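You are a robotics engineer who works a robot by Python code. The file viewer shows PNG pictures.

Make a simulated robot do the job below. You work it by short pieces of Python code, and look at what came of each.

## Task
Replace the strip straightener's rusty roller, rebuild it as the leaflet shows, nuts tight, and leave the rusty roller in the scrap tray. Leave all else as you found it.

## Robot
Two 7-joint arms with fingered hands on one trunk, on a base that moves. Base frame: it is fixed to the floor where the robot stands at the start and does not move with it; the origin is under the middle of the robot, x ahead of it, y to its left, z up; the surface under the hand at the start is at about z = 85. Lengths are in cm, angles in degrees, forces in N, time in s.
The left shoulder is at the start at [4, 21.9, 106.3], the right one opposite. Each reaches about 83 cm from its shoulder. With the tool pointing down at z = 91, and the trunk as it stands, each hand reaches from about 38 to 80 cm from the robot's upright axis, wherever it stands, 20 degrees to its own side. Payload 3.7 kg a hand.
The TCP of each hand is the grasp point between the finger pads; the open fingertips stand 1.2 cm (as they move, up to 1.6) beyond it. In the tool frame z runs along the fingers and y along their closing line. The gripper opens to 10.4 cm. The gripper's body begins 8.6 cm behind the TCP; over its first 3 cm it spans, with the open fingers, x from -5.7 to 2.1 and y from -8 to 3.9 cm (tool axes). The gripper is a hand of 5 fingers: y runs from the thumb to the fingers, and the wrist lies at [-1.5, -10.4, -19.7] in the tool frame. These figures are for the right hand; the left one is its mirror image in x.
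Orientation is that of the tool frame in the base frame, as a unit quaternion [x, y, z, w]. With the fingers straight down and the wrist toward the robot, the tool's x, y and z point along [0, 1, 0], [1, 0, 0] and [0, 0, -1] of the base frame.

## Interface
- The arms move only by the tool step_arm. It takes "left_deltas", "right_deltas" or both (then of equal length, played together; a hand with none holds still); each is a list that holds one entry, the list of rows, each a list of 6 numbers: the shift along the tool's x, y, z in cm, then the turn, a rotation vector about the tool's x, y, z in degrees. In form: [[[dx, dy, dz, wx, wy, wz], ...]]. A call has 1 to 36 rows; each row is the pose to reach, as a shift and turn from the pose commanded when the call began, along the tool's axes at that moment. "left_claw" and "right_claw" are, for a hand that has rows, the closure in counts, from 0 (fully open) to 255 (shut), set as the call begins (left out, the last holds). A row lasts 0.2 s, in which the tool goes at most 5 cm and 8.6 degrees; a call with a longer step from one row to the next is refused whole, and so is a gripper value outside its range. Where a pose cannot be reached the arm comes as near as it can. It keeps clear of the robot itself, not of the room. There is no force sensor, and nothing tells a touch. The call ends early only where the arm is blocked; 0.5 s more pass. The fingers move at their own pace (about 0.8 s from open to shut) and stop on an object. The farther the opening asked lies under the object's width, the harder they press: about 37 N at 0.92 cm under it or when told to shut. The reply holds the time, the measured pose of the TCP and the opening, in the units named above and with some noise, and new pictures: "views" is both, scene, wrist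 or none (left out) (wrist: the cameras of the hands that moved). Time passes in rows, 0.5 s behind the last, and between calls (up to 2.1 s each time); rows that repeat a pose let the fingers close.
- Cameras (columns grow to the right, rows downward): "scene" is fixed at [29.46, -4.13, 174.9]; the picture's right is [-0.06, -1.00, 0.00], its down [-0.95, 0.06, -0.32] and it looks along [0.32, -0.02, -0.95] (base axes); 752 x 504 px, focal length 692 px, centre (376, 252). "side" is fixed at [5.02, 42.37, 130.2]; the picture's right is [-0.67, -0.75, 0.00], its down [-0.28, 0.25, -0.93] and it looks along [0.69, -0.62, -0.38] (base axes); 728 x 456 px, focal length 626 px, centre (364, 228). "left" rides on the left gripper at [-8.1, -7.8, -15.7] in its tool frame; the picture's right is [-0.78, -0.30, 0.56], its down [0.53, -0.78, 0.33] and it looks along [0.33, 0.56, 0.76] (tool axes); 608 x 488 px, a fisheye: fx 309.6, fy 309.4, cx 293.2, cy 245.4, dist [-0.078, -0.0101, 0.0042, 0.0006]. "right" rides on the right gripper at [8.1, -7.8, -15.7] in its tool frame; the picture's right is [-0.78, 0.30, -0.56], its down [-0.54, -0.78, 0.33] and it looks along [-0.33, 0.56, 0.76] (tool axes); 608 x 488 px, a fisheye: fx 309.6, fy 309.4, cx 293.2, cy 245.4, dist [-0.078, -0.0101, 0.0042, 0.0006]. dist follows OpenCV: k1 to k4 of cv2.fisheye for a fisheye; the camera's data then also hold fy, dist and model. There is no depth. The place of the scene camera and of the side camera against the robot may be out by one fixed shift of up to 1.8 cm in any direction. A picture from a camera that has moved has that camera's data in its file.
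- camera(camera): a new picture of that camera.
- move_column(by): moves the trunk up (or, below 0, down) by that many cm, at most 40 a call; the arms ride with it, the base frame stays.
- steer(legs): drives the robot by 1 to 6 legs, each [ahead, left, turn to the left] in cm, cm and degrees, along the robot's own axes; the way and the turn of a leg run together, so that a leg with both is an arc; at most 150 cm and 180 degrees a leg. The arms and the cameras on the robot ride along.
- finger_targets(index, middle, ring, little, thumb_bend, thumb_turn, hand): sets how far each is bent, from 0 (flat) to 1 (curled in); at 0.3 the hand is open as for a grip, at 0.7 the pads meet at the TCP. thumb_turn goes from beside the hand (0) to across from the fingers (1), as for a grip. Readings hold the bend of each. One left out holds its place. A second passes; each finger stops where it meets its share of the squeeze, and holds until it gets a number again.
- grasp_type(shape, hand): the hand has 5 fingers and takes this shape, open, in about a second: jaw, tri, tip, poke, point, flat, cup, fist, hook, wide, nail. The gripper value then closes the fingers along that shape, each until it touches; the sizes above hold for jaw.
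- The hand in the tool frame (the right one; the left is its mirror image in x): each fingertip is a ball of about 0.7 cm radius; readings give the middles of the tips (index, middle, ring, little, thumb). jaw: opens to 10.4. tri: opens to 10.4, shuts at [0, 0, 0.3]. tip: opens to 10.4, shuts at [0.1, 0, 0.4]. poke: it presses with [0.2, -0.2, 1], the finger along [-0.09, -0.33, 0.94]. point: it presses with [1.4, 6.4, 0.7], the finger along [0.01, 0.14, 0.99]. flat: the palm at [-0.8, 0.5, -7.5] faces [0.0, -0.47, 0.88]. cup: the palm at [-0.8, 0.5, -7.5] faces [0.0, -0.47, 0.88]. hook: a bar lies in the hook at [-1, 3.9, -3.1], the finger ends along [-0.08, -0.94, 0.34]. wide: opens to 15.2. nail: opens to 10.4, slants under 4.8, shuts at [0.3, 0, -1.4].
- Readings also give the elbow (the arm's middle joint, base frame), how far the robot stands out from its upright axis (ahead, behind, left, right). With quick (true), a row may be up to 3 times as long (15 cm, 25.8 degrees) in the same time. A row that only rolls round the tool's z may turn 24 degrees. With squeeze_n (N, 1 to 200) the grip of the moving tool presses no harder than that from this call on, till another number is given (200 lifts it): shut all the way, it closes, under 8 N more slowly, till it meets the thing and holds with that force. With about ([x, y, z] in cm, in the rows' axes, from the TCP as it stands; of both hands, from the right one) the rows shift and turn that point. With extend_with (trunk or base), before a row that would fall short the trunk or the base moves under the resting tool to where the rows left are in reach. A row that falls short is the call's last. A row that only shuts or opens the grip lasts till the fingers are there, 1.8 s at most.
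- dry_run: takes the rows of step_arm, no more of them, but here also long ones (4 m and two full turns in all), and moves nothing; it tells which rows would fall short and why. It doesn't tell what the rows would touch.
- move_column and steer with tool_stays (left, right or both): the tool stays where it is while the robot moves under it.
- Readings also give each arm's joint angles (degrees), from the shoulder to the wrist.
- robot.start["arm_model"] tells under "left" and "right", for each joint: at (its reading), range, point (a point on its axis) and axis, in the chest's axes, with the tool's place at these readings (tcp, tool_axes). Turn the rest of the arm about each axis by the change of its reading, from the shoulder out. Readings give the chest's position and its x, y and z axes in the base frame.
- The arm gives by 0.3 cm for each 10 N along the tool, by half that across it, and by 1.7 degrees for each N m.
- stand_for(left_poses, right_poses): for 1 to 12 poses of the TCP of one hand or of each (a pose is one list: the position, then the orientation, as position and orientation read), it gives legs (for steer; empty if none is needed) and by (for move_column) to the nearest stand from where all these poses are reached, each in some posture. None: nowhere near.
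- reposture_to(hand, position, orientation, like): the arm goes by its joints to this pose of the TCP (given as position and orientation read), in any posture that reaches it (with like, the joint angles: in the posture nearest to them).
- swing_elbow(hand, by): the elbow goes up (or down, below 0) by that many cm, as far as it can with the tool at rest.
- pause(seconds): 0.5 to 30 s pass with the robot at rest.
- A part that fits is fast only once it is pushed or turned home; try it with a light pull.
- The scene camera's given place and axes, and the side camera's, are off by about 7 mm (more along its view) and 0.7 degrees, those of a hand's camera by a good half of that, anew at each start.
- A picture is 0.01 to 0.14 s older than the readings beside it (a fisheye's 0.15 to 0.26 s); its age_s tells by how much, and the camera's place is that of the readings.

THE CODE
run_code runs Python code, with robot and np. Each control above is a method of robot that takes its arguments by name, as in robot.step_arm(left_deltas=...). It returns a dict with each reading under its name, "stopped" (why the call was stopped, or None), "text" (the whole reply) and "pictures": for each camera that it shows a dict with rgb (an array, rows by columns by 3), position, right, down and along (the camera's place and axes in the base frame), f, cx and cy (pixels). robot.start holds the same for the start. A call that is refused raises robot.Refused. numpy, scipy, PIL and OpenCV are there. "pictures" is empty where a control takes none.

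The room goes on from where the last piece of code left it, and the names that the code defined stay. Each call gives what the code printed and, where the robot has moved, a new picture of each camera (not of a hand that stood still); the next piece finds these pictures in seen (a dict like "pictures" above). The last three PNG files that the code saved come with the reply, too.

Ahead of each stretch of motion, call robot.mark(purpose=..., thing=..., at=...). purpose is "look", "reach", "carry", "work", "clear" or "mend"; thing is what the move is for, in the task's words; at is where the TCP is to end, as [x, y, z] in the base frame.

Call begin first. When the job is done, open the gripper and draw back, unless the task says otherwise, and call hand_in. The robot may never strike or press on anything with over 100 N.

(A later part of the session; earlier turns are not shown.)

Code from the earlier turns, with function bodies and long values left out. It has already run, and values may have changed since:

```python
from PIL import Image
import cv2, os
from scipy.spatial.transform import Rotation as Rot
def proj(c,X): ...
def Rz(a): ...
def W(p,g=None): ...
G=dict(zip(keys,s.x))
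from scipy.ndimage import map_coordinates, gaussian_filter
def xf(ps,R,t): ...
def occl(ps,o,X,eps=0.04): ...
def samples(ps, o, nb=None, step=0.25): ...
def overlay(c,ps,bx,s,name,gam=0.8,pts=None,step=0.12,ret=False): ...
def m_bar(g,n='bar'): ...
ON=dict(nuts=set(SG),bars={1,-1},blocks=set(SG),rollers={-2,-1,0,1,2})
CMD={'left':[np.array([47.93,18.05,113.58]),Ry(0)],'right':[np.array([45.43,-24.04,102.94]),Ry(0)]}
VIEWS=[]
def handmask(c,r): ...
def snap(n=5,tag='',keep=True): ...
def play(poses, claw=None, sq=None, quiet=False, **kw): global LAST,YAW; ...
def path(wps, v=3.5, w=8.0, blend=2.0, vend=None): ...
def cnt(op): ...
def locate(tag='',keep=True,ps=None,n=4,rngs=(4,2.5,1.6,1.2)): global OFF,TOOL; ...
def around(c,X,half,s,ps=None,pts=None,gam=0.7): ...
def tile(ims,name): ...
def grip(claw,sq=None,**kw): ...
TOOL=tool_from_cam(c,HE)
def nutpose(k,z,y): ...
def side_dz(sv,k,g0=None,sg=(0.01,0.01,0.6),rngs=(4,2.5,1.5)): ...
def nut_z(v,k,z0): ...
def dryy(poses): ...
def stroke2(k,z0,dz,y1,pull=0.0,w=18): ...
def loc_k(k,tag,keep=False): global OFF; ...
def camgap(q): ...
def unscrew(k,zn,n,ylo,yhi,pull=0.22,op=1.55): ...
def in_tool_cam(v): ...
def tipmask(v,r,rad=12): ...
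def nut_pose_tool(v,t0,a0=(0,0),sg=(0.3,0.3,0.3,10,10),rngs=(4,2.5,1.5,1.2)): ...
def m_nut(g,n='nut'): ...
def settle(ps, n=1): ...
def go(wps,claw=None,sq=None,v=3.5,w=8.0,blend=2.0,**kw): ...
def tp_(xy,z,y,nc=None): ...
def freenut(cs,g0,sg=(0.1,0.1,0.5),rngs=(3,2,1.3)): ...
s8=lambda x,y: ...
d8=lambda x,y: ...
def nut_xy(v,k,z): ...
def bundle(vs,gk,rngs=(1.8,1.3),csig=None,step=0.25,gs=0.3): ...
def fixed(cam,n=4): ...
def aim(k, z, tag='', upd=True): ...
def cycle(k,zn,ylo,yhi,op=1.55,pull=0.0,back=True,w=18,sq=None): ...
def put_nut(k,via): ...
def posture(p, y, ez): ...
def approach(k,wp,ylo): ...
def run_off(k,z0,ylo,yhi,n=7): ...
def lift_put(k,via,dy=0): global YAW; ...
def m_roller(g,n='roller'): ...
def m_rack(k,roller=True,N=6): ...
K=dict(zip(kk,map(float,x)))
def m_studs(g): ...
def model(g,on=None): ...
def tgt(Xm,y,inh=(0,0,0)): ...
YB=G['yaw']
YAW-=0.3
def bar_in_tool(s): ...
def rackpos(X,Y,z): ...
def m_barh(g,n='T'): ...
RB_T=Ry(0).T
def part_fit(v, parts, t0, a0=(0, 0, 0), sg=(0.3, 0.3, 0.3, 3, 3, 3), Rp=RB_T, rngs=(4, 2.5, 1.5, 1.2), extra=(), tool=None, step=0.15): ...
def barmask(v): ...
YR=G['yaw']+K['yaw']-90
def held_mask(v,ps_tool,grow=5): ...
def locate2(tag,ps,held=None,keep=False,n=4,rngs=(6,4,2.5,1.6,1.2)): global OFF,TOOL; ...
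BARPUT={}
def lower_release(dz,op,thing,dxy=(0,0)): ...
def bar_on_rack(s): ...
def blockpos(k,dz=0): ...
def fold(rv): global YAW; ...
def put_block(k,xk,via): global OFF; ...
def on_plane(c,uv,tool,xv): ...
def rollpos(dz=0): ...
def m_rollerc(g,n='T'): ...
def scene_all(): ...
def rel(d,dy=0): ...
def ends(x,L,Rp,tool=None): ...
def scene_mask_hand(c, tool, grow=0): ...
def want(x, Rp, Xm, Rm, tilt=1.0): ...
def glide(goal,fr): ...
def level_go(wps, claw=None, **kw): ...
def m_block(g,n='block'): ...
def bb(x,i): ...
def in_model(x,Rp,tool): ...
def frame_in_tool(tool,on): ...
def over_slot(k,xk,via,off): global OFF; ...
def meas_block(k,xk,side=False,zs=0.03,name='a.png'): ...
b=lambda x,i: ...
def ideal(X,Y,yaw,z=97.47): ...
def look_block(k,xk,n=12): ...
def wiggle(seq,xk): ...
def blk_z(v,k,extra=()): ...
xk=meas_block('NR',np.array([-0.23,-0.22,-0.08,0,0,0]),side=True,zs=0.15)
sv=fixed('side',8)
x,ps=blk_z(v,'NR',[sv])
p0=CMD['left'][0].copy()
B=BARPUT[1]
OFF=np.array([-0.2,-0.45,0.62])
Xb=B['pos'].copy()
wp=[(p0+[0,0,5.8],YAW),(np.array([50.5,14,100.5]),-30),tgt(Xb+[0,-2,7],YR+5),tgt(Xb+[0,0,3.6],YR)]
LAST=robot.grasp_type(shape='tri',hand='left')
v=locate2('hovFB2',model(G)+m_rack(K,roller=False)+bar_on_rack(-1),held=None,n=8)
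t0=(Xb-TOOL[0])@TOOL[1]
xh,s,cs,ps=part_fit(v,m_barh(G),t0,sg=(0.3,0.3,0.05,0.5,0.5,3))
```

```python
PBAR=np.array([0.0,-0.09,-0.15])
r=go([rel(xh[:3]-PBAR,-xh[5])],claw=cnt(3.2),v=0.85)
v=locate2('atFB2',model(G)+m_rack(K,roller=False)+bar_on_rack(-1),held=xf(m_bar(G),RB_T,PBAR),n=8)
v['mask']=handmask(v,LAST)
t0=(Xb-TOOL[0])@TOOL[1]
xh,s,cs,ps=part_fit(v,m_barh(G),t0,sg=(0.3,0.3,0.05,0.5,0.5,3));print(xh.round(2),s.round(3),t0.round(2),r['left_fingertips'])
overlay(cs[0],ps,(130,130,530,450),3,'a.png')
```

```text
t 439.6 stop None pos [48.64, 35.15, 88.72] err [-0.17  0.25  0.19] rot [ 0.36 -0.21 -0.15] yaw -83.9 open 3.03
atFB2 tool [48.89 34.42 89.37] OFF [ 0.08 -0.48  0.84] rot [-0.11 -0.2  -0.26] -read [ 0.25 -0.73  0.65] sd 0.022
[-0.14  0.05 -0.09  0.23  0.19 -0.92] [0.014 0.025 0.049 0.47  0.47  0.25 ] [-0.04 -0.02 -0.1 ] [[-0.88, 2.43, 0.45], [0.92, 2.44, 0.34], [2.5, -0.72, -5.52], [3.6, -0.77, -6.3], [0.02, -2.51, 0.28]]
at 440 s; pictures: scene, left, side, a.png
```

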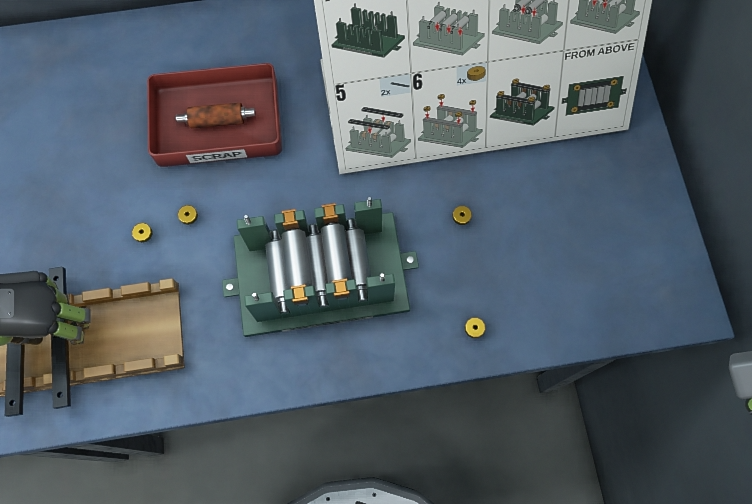

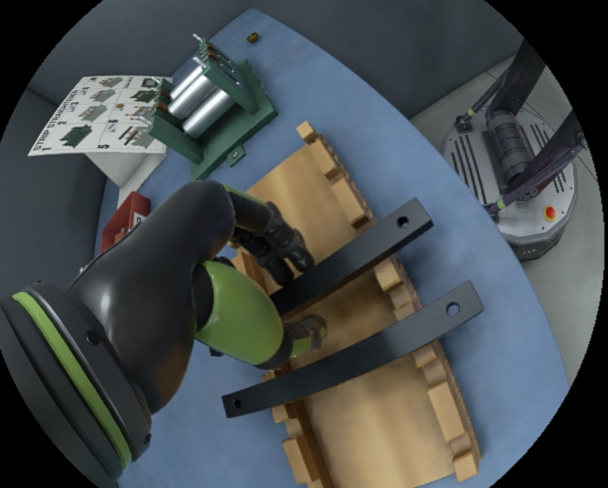

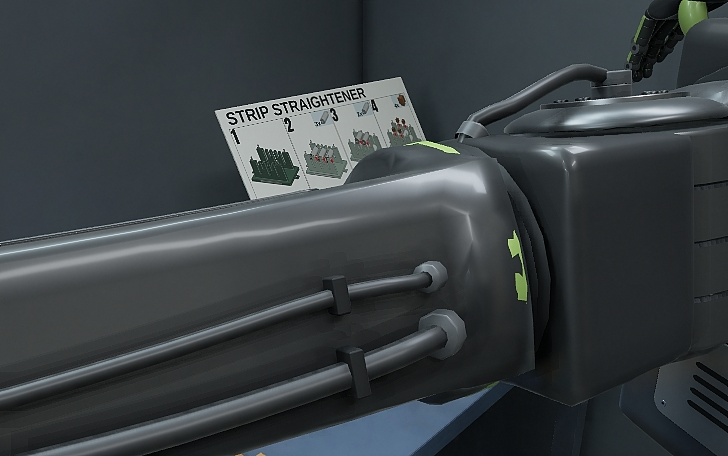

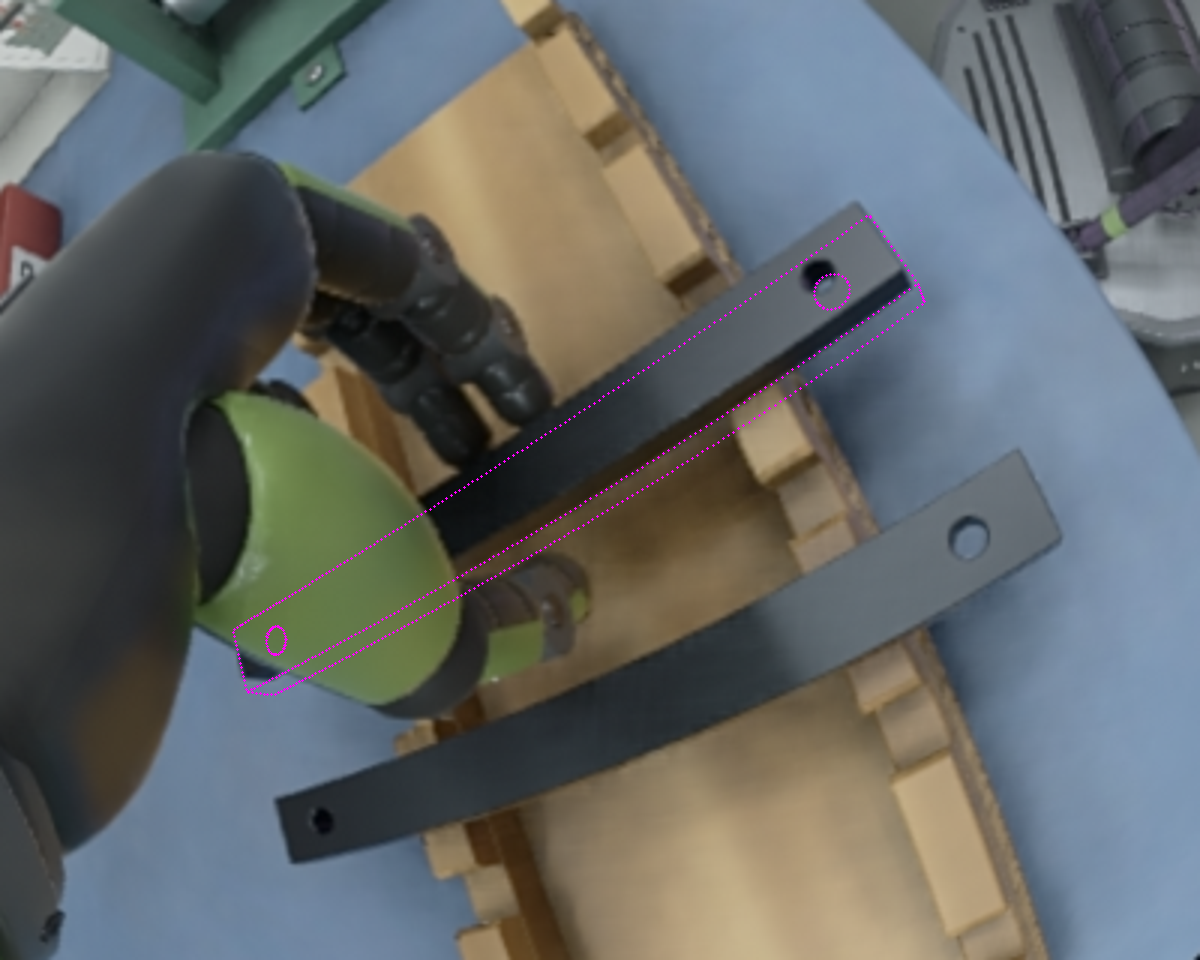

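```python
xh,s,cs,ps=part_fit(v,m_barh(G),t0+[0,0.5,0],sg=(0.3,0.3,0.05,0.5,0.5,3),rngs=(6,4,2.5,1.5,1.2));print(xh.round(2),s.round(3))
overlay(cs[0],ps+xf(bar_on_rack(-1),TOOL[1].T,-TOOL[1].T@TOOL[0]),(130,130,530,450),3,'a.png')
```

```text
[-0.09  0.44 -0.13 -0.39 -0.31 -0.75] [0.008 0.022 0.041 0.339 0.395 0.211]
at 440 s; pictures: a.png
```

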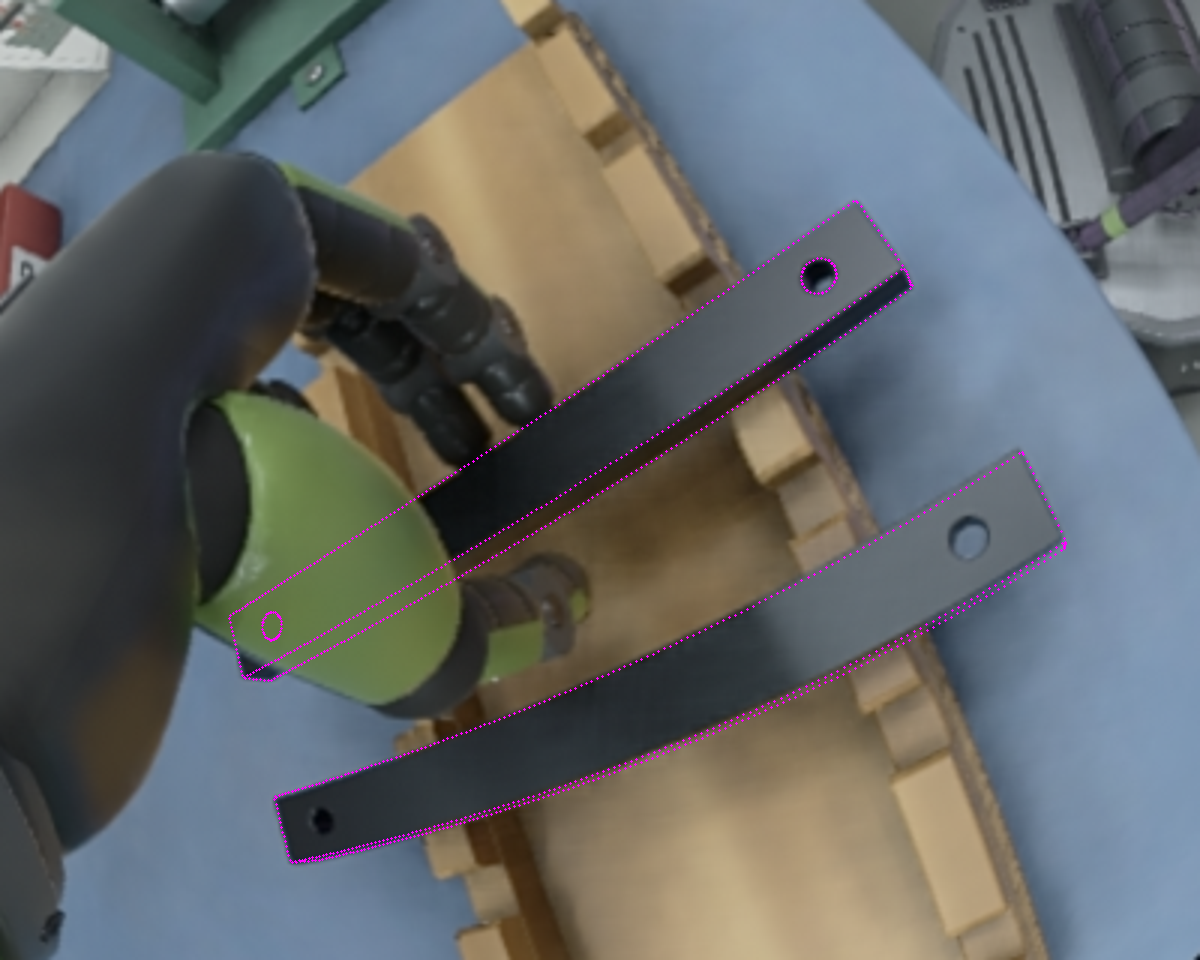

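```python
r=go([rel([-0.1,0.5,0.02],0.5)],v=1.0)
r=grip(cnt(1.1))
v=snap(8,'gripFB2',False);v['mask']=barmask(v)
xb,s,cs,ps=part_fit(v,m_barh(G),PBAR,sg=(0.3,0.3,0.05,1,1,3));print(xb.round(2),s.round(3))
overlay(cs[0],ps,(130,130,530,450),3,'a.png')
```

```text
t 440.5 stop None pos [48.57, 34.48, 88.71] err [-0.19  0.08  0.2 ] rot [ 0.13 -0.22 -0.07] yaw -83.4 open 3.12
t 441.8 stop None pos [48.56, 34.49, 88.67] err [-0.2   0.09  0.16] rot [ 0.13 -0.22 -0.07] yaw -83.4 open 1.38
   tips [[-0.71, 1.44, 0.43], [0.99, 1.4, 0.35], [-0.05, -1.33, 0.14]]
[ 0.02 -0.21 -0.13  0.4   0.59 -3.2 ] [0.017 0.027 0.049 0.82  0.765 0.395]
at 442 s; pictures: scene, left, side, a.png
```

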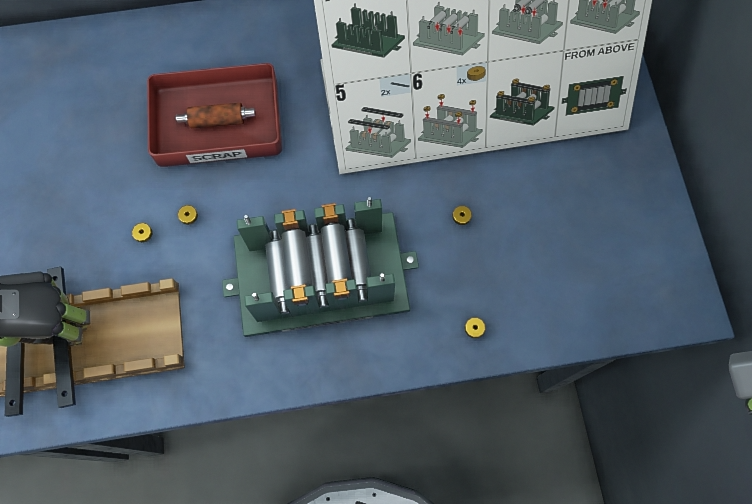

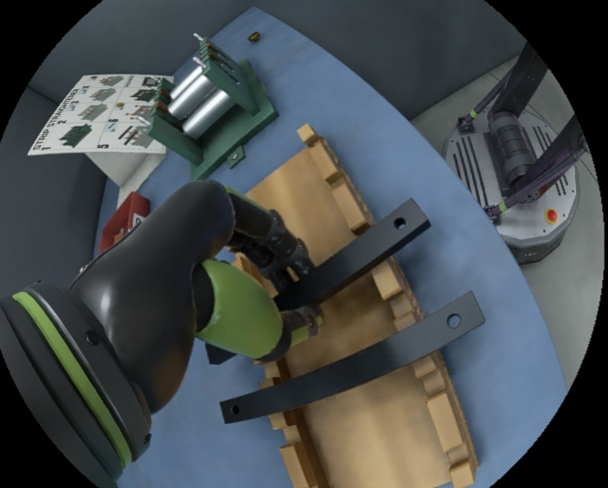

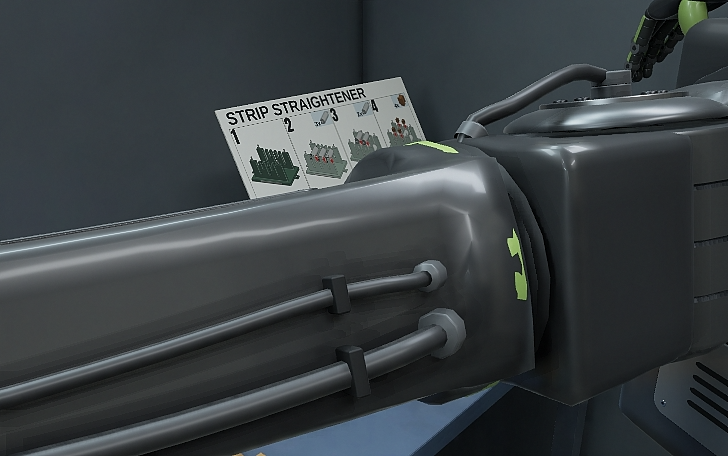

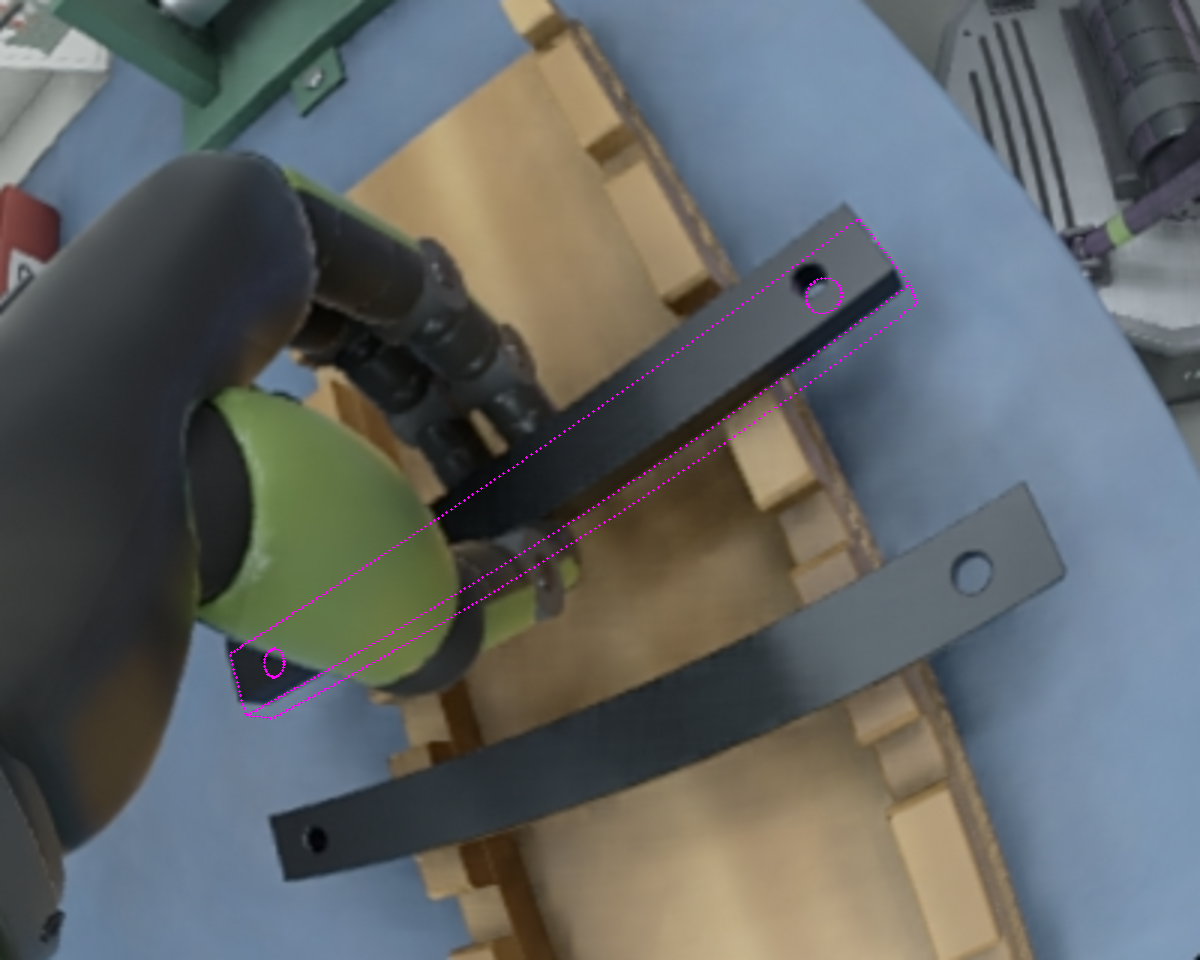

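```python
def escore(c,ps,use='T',step=0.15):
    X,T,Id,_=samples(ps,c['position'],step=step);sel=np.array([p['n']==use for p in ps])[Id];X,T=X[sel],T[sel];vis=~occl(ps,c['position'],X);X,T=X[vis],T[vis]
    u=proj(c,X);t=proj(c,X+0.01*T)-u;t/=np.linalg.norm(t,axis=1)[:,None]+1e-9;n=np.c_[-t[:,1],t[:,0]]
    im=np.asarray(c['rgb'],float);H_,W_=im.shape[:2];ok=(u[:,0]>2)&(u[:,0]<W_-3)&(u[:,1]>2)&(u[:,1]<H_-3)
    if c.get('mask') is not None: ok&=~c['mask'][np.clip(u[:,1].astype(int),0,H_-1),np.clip(u[:,0].astype(int),0,W_-1)]
    u,n=u[ok]-0.5,n[ok];f=lambda p:np.stack([map_coordinates(np.sqrt(np.clip(im[...,i],0,None)),[p[:,1],p[:,0]],order=1) for i in range(3)],-1)
    return float(np.minimum(np.linalg.norm(f(u+0.8*n)-f(u-0.8*n),axis=1),2.5).mean())
def bar_fit(v,x0,sg=(0.3,0.3,0.05,1,1,3),extra=(),ys=(-0.25,0,0.25),ws=(-2.5,0,2.5)):
    best=None
    for dy in ys:
        for dw in ws:
            x,s,cs,ps=part_fit(v,m_barh(G),x0[:3]+[0,dy,0],x0[3:]+[0,0,dw],sg=sg,extra=extra,tool=TOOL,step=0.2)
            sc=sum(escore(c,ps) for c in cs)
            if best is None or sc>best[0]: best=(sc,x,s,cs,ps)
    print('bar',best[1].round(2),'sd',best[2].round(2),'score',round(best[0],2));return best[1:]
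xb,s,cs,ps=bar_fit(v,np.r_[PBAR,0,0,-2])
overlay(cs[0],ps,(130,130,530,450),3,'a.png')
```

```text
bar [ 0.09  0.18 -0.18 -0.15 -1.01 -2.55] sd [0.01 0.02 0.04 0.47 0.57 0.31] score 2.26
at 442 s; pictures: a.png
```

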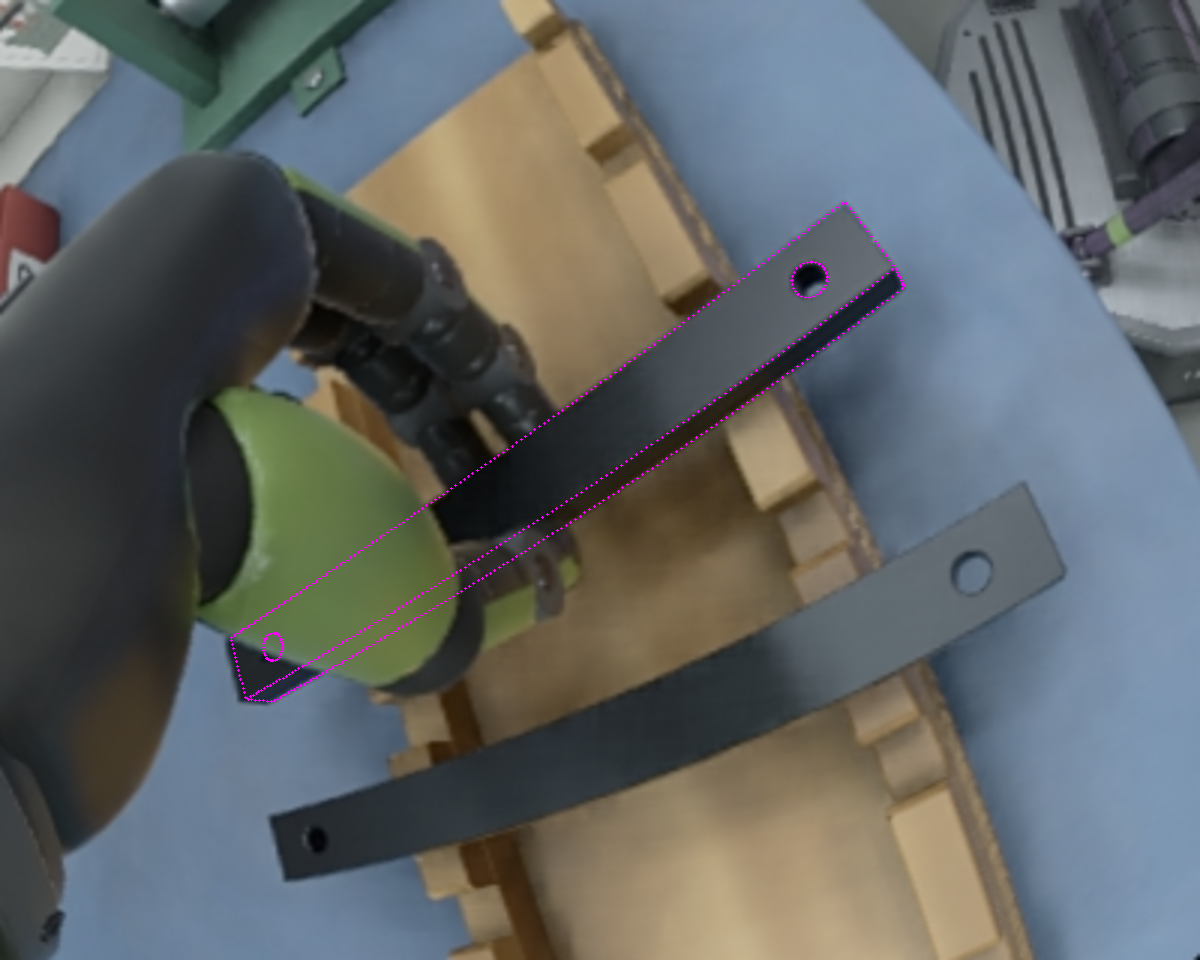

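```python
def barpos(s,z): return W((s*G['dx'],0,z))
def over_studs(s,xb,off):
    global OFF
    OFF=np.array(off);yb=YB+xb[5];p0=CMD['left'][0].copy()
    robot.mark(purpose='carry',thing=('far' if s==1 else 'near')+' bar',at=[float(a) for a in tgt(barpos(s,G['zt']),yb,xb[:3])[0]])
    e=tgt(barpos(s,99.5),yb,xb[:3])
    wp=[(p0+[0,0,5],YAW),(np.array([p0[0]*0.75+e[0][0]*0.25,24,101.5]),-58),(e[0]+[-0.5,3,2.2],yb-3),e]
    t=dryy(wp);assert 'every' in t,t
    r=play([(p0+[0,0,0.25],YAW),(p0+[0,0,0.9],YAW)]+settle(path(wp,v=3.0,w=7,blend=2.0))[0:],quiet=False);print(r['left_elbow'],r['left_fingertips'])
def meas_bar(s,xb,side=True,sg=(0.2,0.2,0.15,2,3,3),name='a.png',ys=(-0.15,0.15),ws=(-1,1)):
    v=locate2('bar',model(G),xf(m_bar(G),Rot.from_rotvec(xb[3:],degrees=True).as_matrix()@RB_T,xb[:3]),n=8);v['mask']=barmask(v)
    ex=[fixed('side',8)] if side else []
    x,sd,cs,ps=bar_fit(v,xb,sg,ex,ys,ws)
    E=ends(x,[(0,-G['dy'],-G['bh']),(0,G['dy'],-G['bh'])],RB_T);print('model',in_model(x,RB_T,TOOL),'holes below',E.round(2).tolist(),'want',(round(s*G['dx'],2),round(G['dy'],2)))
    fr=frame_in_tool(TOOL,ON);R=Rot.from_rotvec(x[3:],degrees=True).as_matrix()@RB_T;H=[x[:3]+R@np.array([0,e*G['dy'],-0.5]) for e in(-1,1)]
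    im=[np.hstack([around(c,h,36,7,ps+fr) for h in H]) for c in cs];Image.fromarray(np.vstack(im)).save(name)
    return x,v,cs
p0=CMD['left'][0].copy()
print(path([(p0+[0,0,5],YAW)],v=3)[0][0]-p0)
```

```text
[0.    0.    1.375]
at 442 s; pictures: none, as the robot has not moved
```

```python
xb=np.array([0.07,0.15,-0.15,0,0,-2.5])
over_studs(1,xb,[-0.3,0.2,0.6])
xb,v,cs=meas_bar(1,xb,side=False,ys=(-0.3,0,0.3),ws=(-2,0,2))
overlay(cs[0],xf(m_barh(G),Rot.from_rotvec(xb[3:],degrees=True).as_matrix()@RB_T,xb[:3])+frame_in_tool(TOOL,ON),(130,130,530,450),3,'b.png')
```

```text
t 447.1 stop None pos [60.67, 2.05, 98.79] err [-0.09  0.15  0.04] rot [0.16 0.17 0.1 ] yaw 3.2 open 1.38
[44.47, 31.6, 117.68] [[-0.92, 1.39, 0.34], [0.88, 1.27, 0.41], [2.47, -0.43, -6.61], [3.67, -0.63, -7.02], [0.03, -1.48, 0.25]]
bar tool [60.45  1.91 99.31] OFF [-0.31  0.01  0.56] rot [-0.3   0.15  0.05] -read [-0.22 -0.14  0.52] sd 0.027
bar [ 0.09  0.03 -0.16 -0.59 -2.14 -0.8 ] sd [0.01 0.05 0.1  0.59 0.93 0.47] score 2.17
model (array([ 4.66, -0.16, 99.47]), array([-2.4, -0.4, -1.6])) holes below [[4.46, -7.57, 98.87], [4.88, 7.18, 98.25]] want (4.81, 7.38)
at 447 s; pictures: scene, left, side, a.png, b.png
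```

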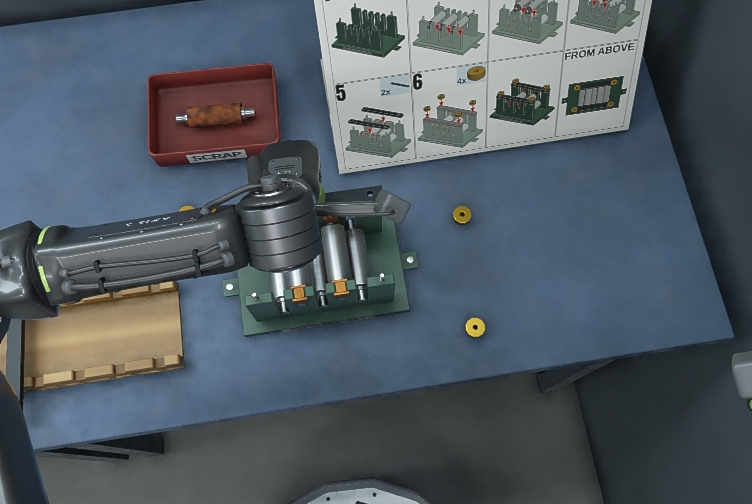

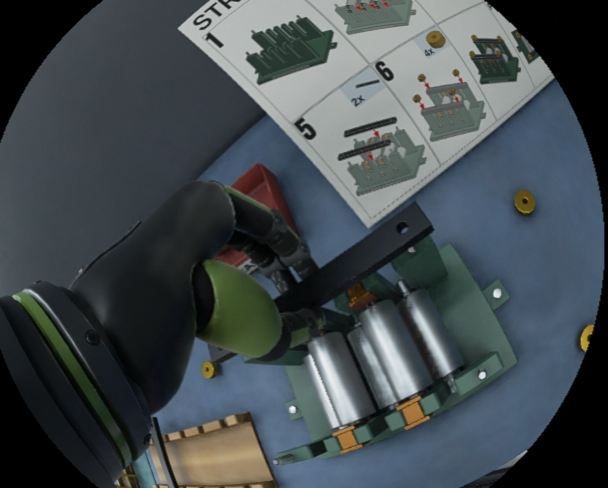

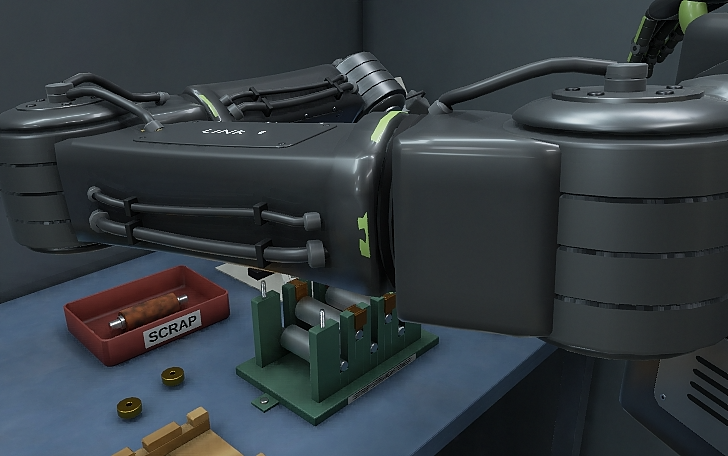

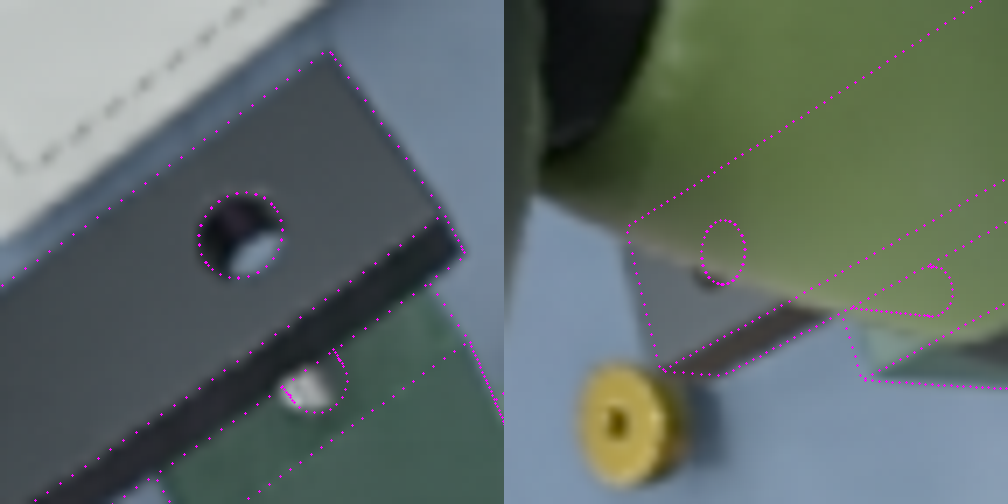

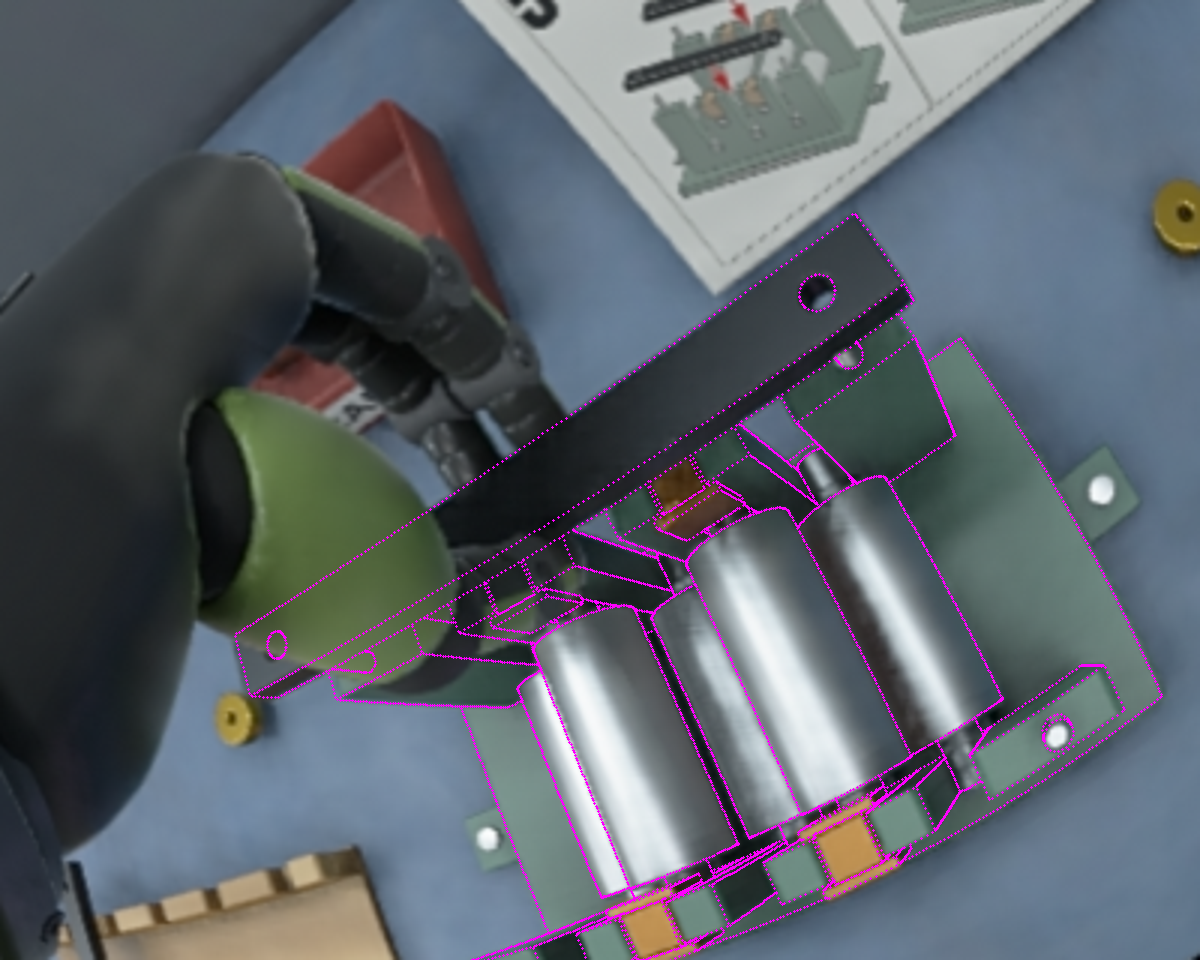

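```python
def barmask(v):
    m=np.zeros((488,608),np.uint8)
    cv2.fillPoly(m,[np.array([(0,280),(70,255),(150,195),(195,172),(240,180),(262,215),(245,262),(285,300),(293,347),(278,361),(260,364),(240,357),(198,342),(186,385),(150,450),(130,488),(0,488)])],1)
    return (m>0)|tipmask(v,v['r'],13)
v['mask']=barmask(v);sv=fixed('side',12);sc=fixed('scene',12)
def polymask(c,pts,inv=True):
    m=np.zeros(np.asarray(c['rgb']).shape[:2],np.uint8);cv2.fillPoly(m,[np.array(pts,np.int32)],1);return m==0 if inv else m>0
def show_bar(x,cs,name='a.png',half=24,s=10):
    fr=frame_in_tool(TOOL,ON);R=Rot.from_rotvec(x[3:],degrees=True).as_matrix()@RB_T;H=[x[:3]+R@np.array([0,e*(G['dy']+0.4),-0.5]) for e in(1,-1)];ps=xf(m_barh(G),R,x[:3])
    Image.fromarray(np.hstack([np.vstack([around(c,h,half,s,ps+fr,gam=0.5) for h in H]) for c in cs])).save(name)
x1,sd,cs,ps=bar_fit(v,np.array([0.07,0.05,-0.15,0,0,-1]),(0.2,0.2,0.08,2,3,3),(),(-0.1,0.1),(-1,1))
_,_,cs3,_=part_fit(v,m_barh(G),x1[:3],x1[3:],extra=[sv,sc],tool=TOOL,rngs=(1,))
show_bar(x1,cs3)
print(in_model(x1,RB_T,TOOL),ends(x1,[(0,-G['dy'],-G['bh']),(0,G['dy'],-G['bh'])],RB_T).round(2))
```

```text
bar [ 0.1   0.01 -0.2  -0.49 -1.36 -1.12] sd [0.01 0.02 0.04 0.53 0.26 0.13] score 2.18
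(array([ 4.65, -0.15, 99.51]), array([-1.6, -0.3, -1.3])) [[ 4.48 -7.56 98.82]
 [ 4.83  7.2  98.39]]
at 447 s; pictures: a.png
```

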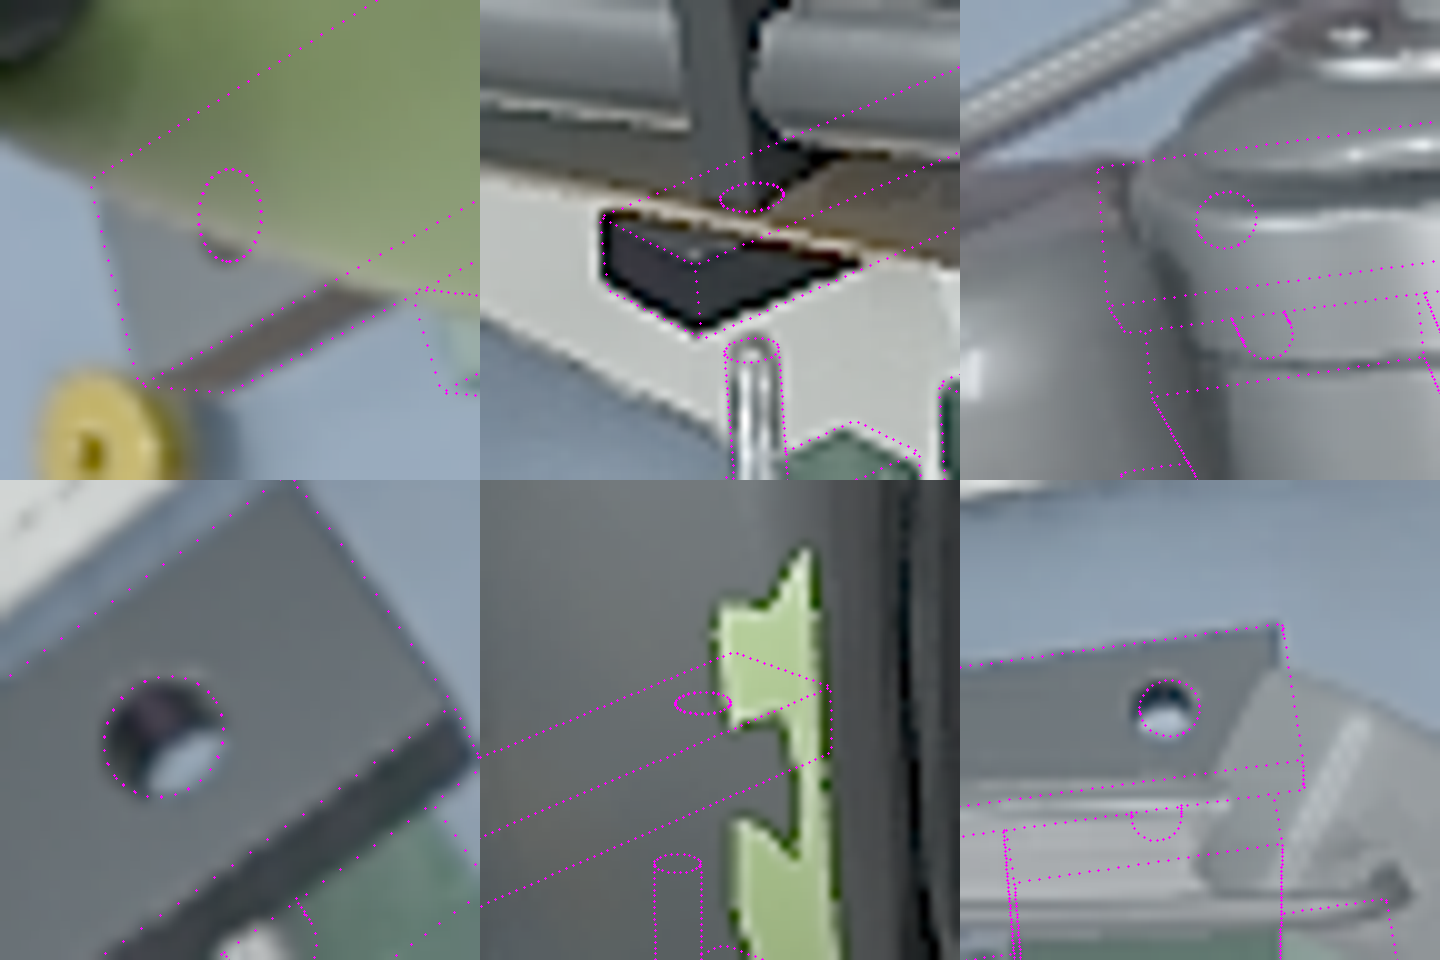

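```python
xb=x1
def meas_bar(s,xb,sidepoly=None,sg=(0.15,0.15,0.08,2,2,2),name='a.png',ys=(-0.1,0.1),ws=(-0.7,0.7)):
    v=locate2('bar',model(G),xf(m_bar(G),Rot.from_rotvec(xb[3:],degrees=True).as_matrix()@RB_T,xb[:3]),n=10);v['mask']=barmask(v)
    sv=fixed('side',10);sc=fixed('scene',10)
    x,sd,cs,ps=bar_fit(v,xb,sg,(),ys,ws);rep=lambda x:print('  model',in_model(x,RB_T,TOOL),'holes below',ends(x,[(0,-G['dy'],-G['bh']),(0,G['dy'],-G['bh'])],RB_T).round(2).tolist())
    rep(x)
    if sidepoly is not None:
        sv['mask']=polymask(sv,sidepoly);x,sd,cs,ps=part_fit(v,m_barh(G),x[:3],x[3:],sg=sg,extra=[sv],tool=TOOL,rngs=(2,1.5,1.2),step=0.1);print('  +side',x.round(2),sd.round(2));rep(x)
    _,_,cs3,_=part_fit(v,m_barh(G),x[:3],x[3:],extra=[sv,sc],tool=TOOL,rngs=(1,));show_bar(x,cs3,name)
    return x
goal,rv=want(xb,RB_T,barpos(1,97.55+0.3+G['bh']),Rz(G['yaw']),tilt=1);print(goal[0]-CMD['left'][0],rv)
r=play(glide(goal,(0.3,0.7,0.93,0.99,1.0)))
xb=meas_bar(1,xb)
```

```text
[ 0.14751011  0.17545366 -0.75582503] [1.61133223 0.44889512 1.32972931]
t 448.3 stop None pos [60.74, 2.27, 98.1] err [-0.17  0.19  0.11] rot [ 0.09 -0.32  0.22] yaw 4.6 open 1.38
bar tool [60.61  2.23 98.62] OFF [-0.3   0.16  0.62] rot [-0.02 -0.25  0.22] -read [-0.13 -0.04  0.52] sd 0.025
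bar [ 0.09  0.   -0.24 -0.19 -1.48 -1.53] sd [0.01 0.02 0.04 0.54 0.27 0.14] score 2.09
  model (array([ 4.82,  0.14, 98.86]), array([ 0.1, -0.1,  0.6])) holes below [[4.9, -7.24, 97.94], [4.75, 7.53, 97.97]]
at 448 s; pictures: scene, left, side, a.png
```

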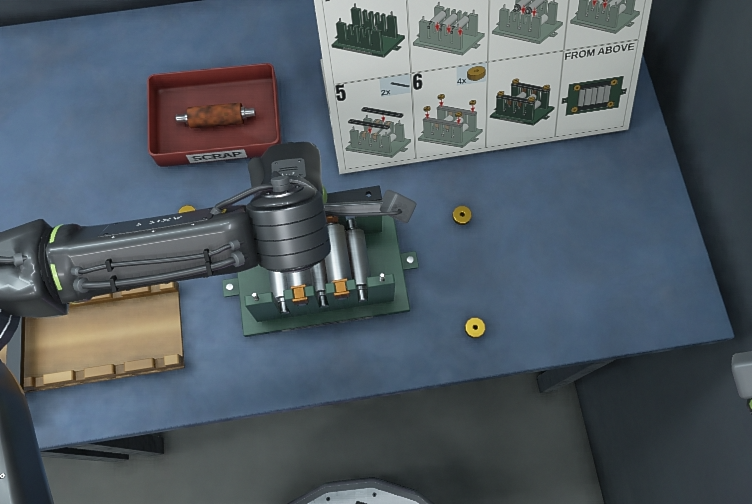

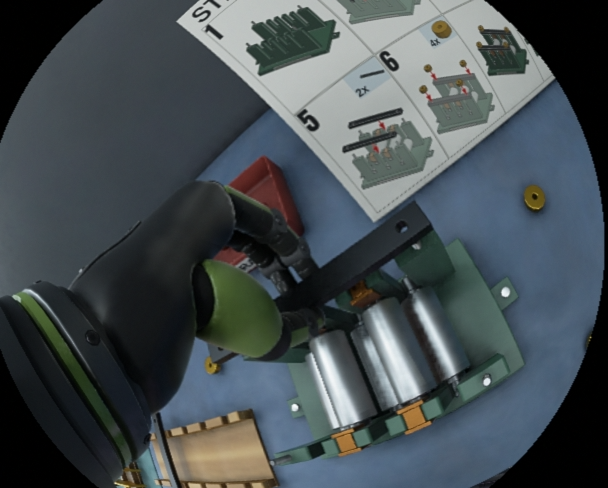

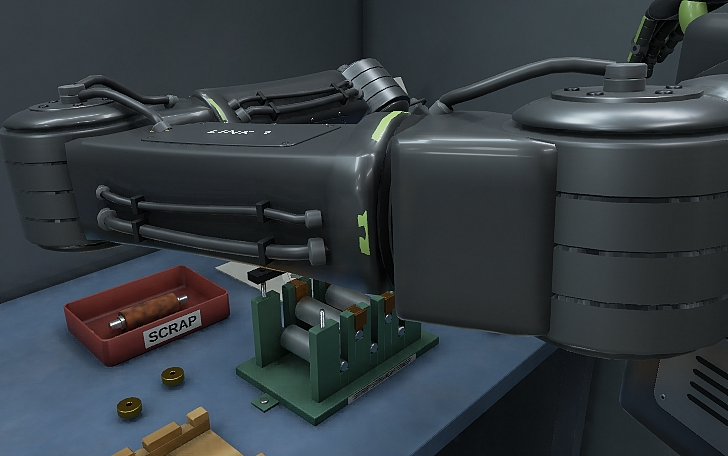

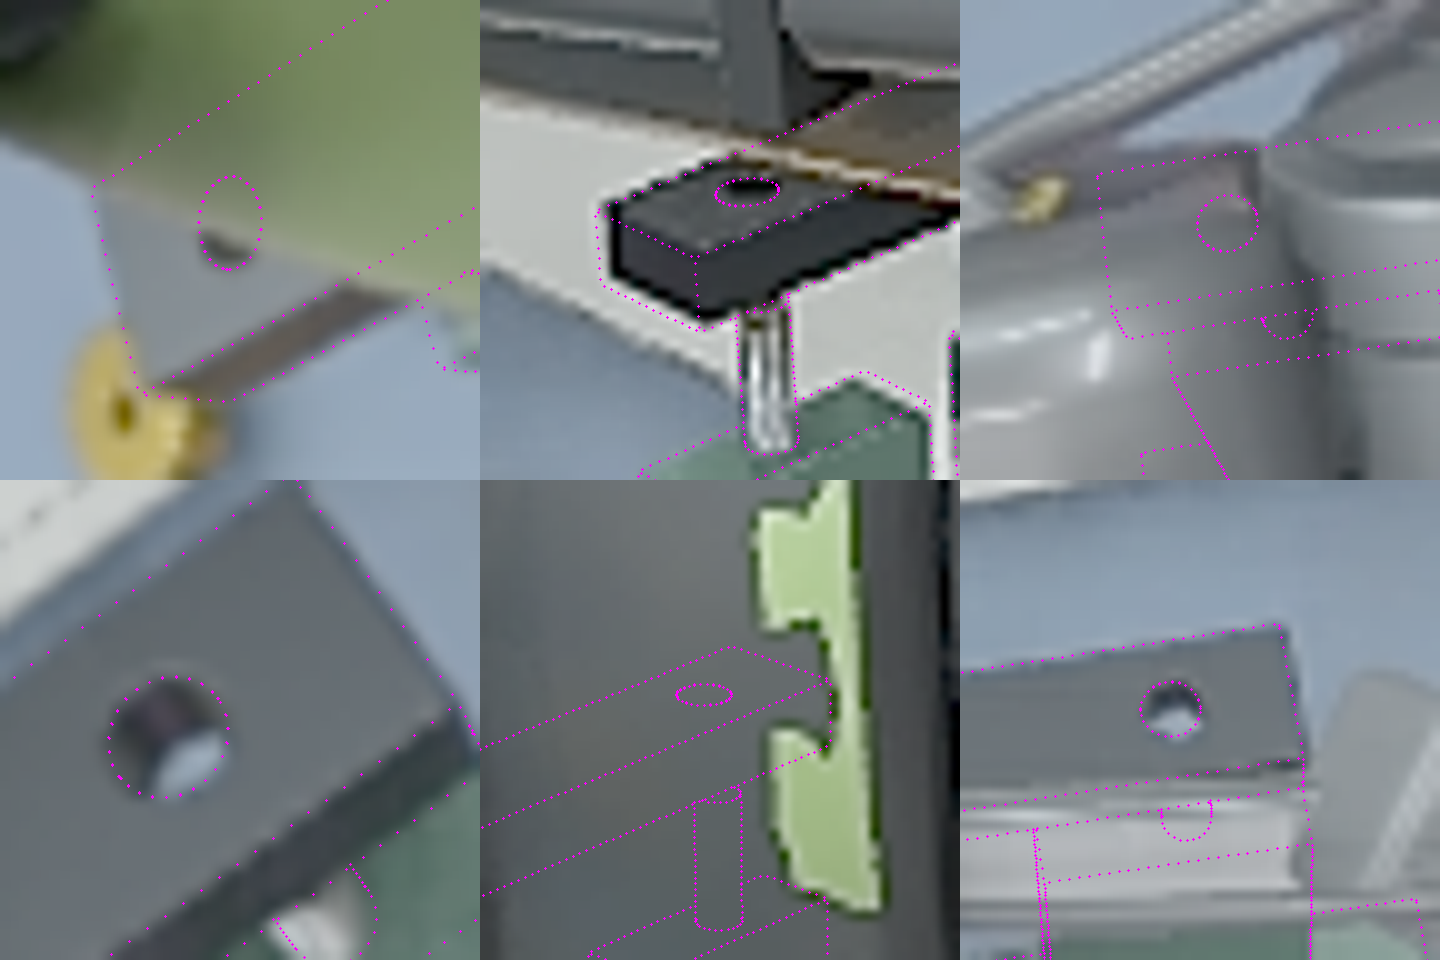

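```python
def bar3(xb,side_edge,scene_ok=True,sg=(0.15,0.15,0.1,2,2,2),n=14):
    # side_edge: (y at left, y at right) of the forearm's lower edge in the 480 px crop of the left end
    v=locate2('bar',model(G),xf(m_bar(G),Rot.from_rotvec(xb[3:],degrees=True).as_matrix()@RB_T,xb[:3]),n=n);v['mask']=barmask(v);sv=fixed('side',n);sc=fixed('scene',n)
    R=TOOL[1]@Rot.from_rotvec(xb[3:],degrees=True).as_matrix()@RB_T;P_=TOOL[0]+TOOL[1]@xb[:3];H=[P_+R@np.array([0,e*(G['dy']+0.4),-0.5]) for e in(1,-1)];ex=[]
    if side_edge is not None:
        o=(proj(sv,H[0])[0]-24).astype(int);sv['mask']=polymask(sv,[o+(0,side_edge[0]/10+2),o+(48,side_edge[1]/10+2),o+(48,48),o+(0,48)]);ex.append(sv)
    if scene_ok:
        o=(proj(sc,H[1])[0]-24).astype(int);sc['mask']=polymask(sc,[o+p for p in([(0,0),(44,0),(38,27),(0,30)] if scene_ok is True else scene_ok)]);ex.append(sc)
    x,sd,cs,ps=part_fit(v,m_barh(G),xb[:3],xb[3:],sg=sg,extra=ex,tool=TOOL,rngs=(2,1.5,1.2),step=0.08)
    print(x.round(2),sd.round(2),in_model(x,RB_T,TOOL),'holes below',ends(x,[(0,-G['dy'],-G['bh']),(0,G['dy'],-G['bh'])],RB_T).round(2).tolist())
    _,_,cs3,_=part_fit(v,m_barh(G),x[:3],x[3:],extra=[sv,sc],tool=TOOL,rngs=(1,));show_bar(x,cs3);return x
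x3=bar3(xb,(90,210))
```

```text
bar tool [60.61  2.23 98.62] OFF [-0.3   0.16  0.62] rot [-0.03 -0.25  0.22] -read [-0.13 -0.04  0.52] sd 0.025
[ 0.06  0.   -0.24 -0.35 -1.06 -1.73] [0.01 0.01 0.02 0.31 0.17 0.08] (array([ 4.82,  0.11, 98.86]), array([ 0.5, -0.3,  0.8])) holes below [[4.93, -7.27, 97.89], [4.73, 7.5, 98.02]]
at 448 s; pictures: a.png
```

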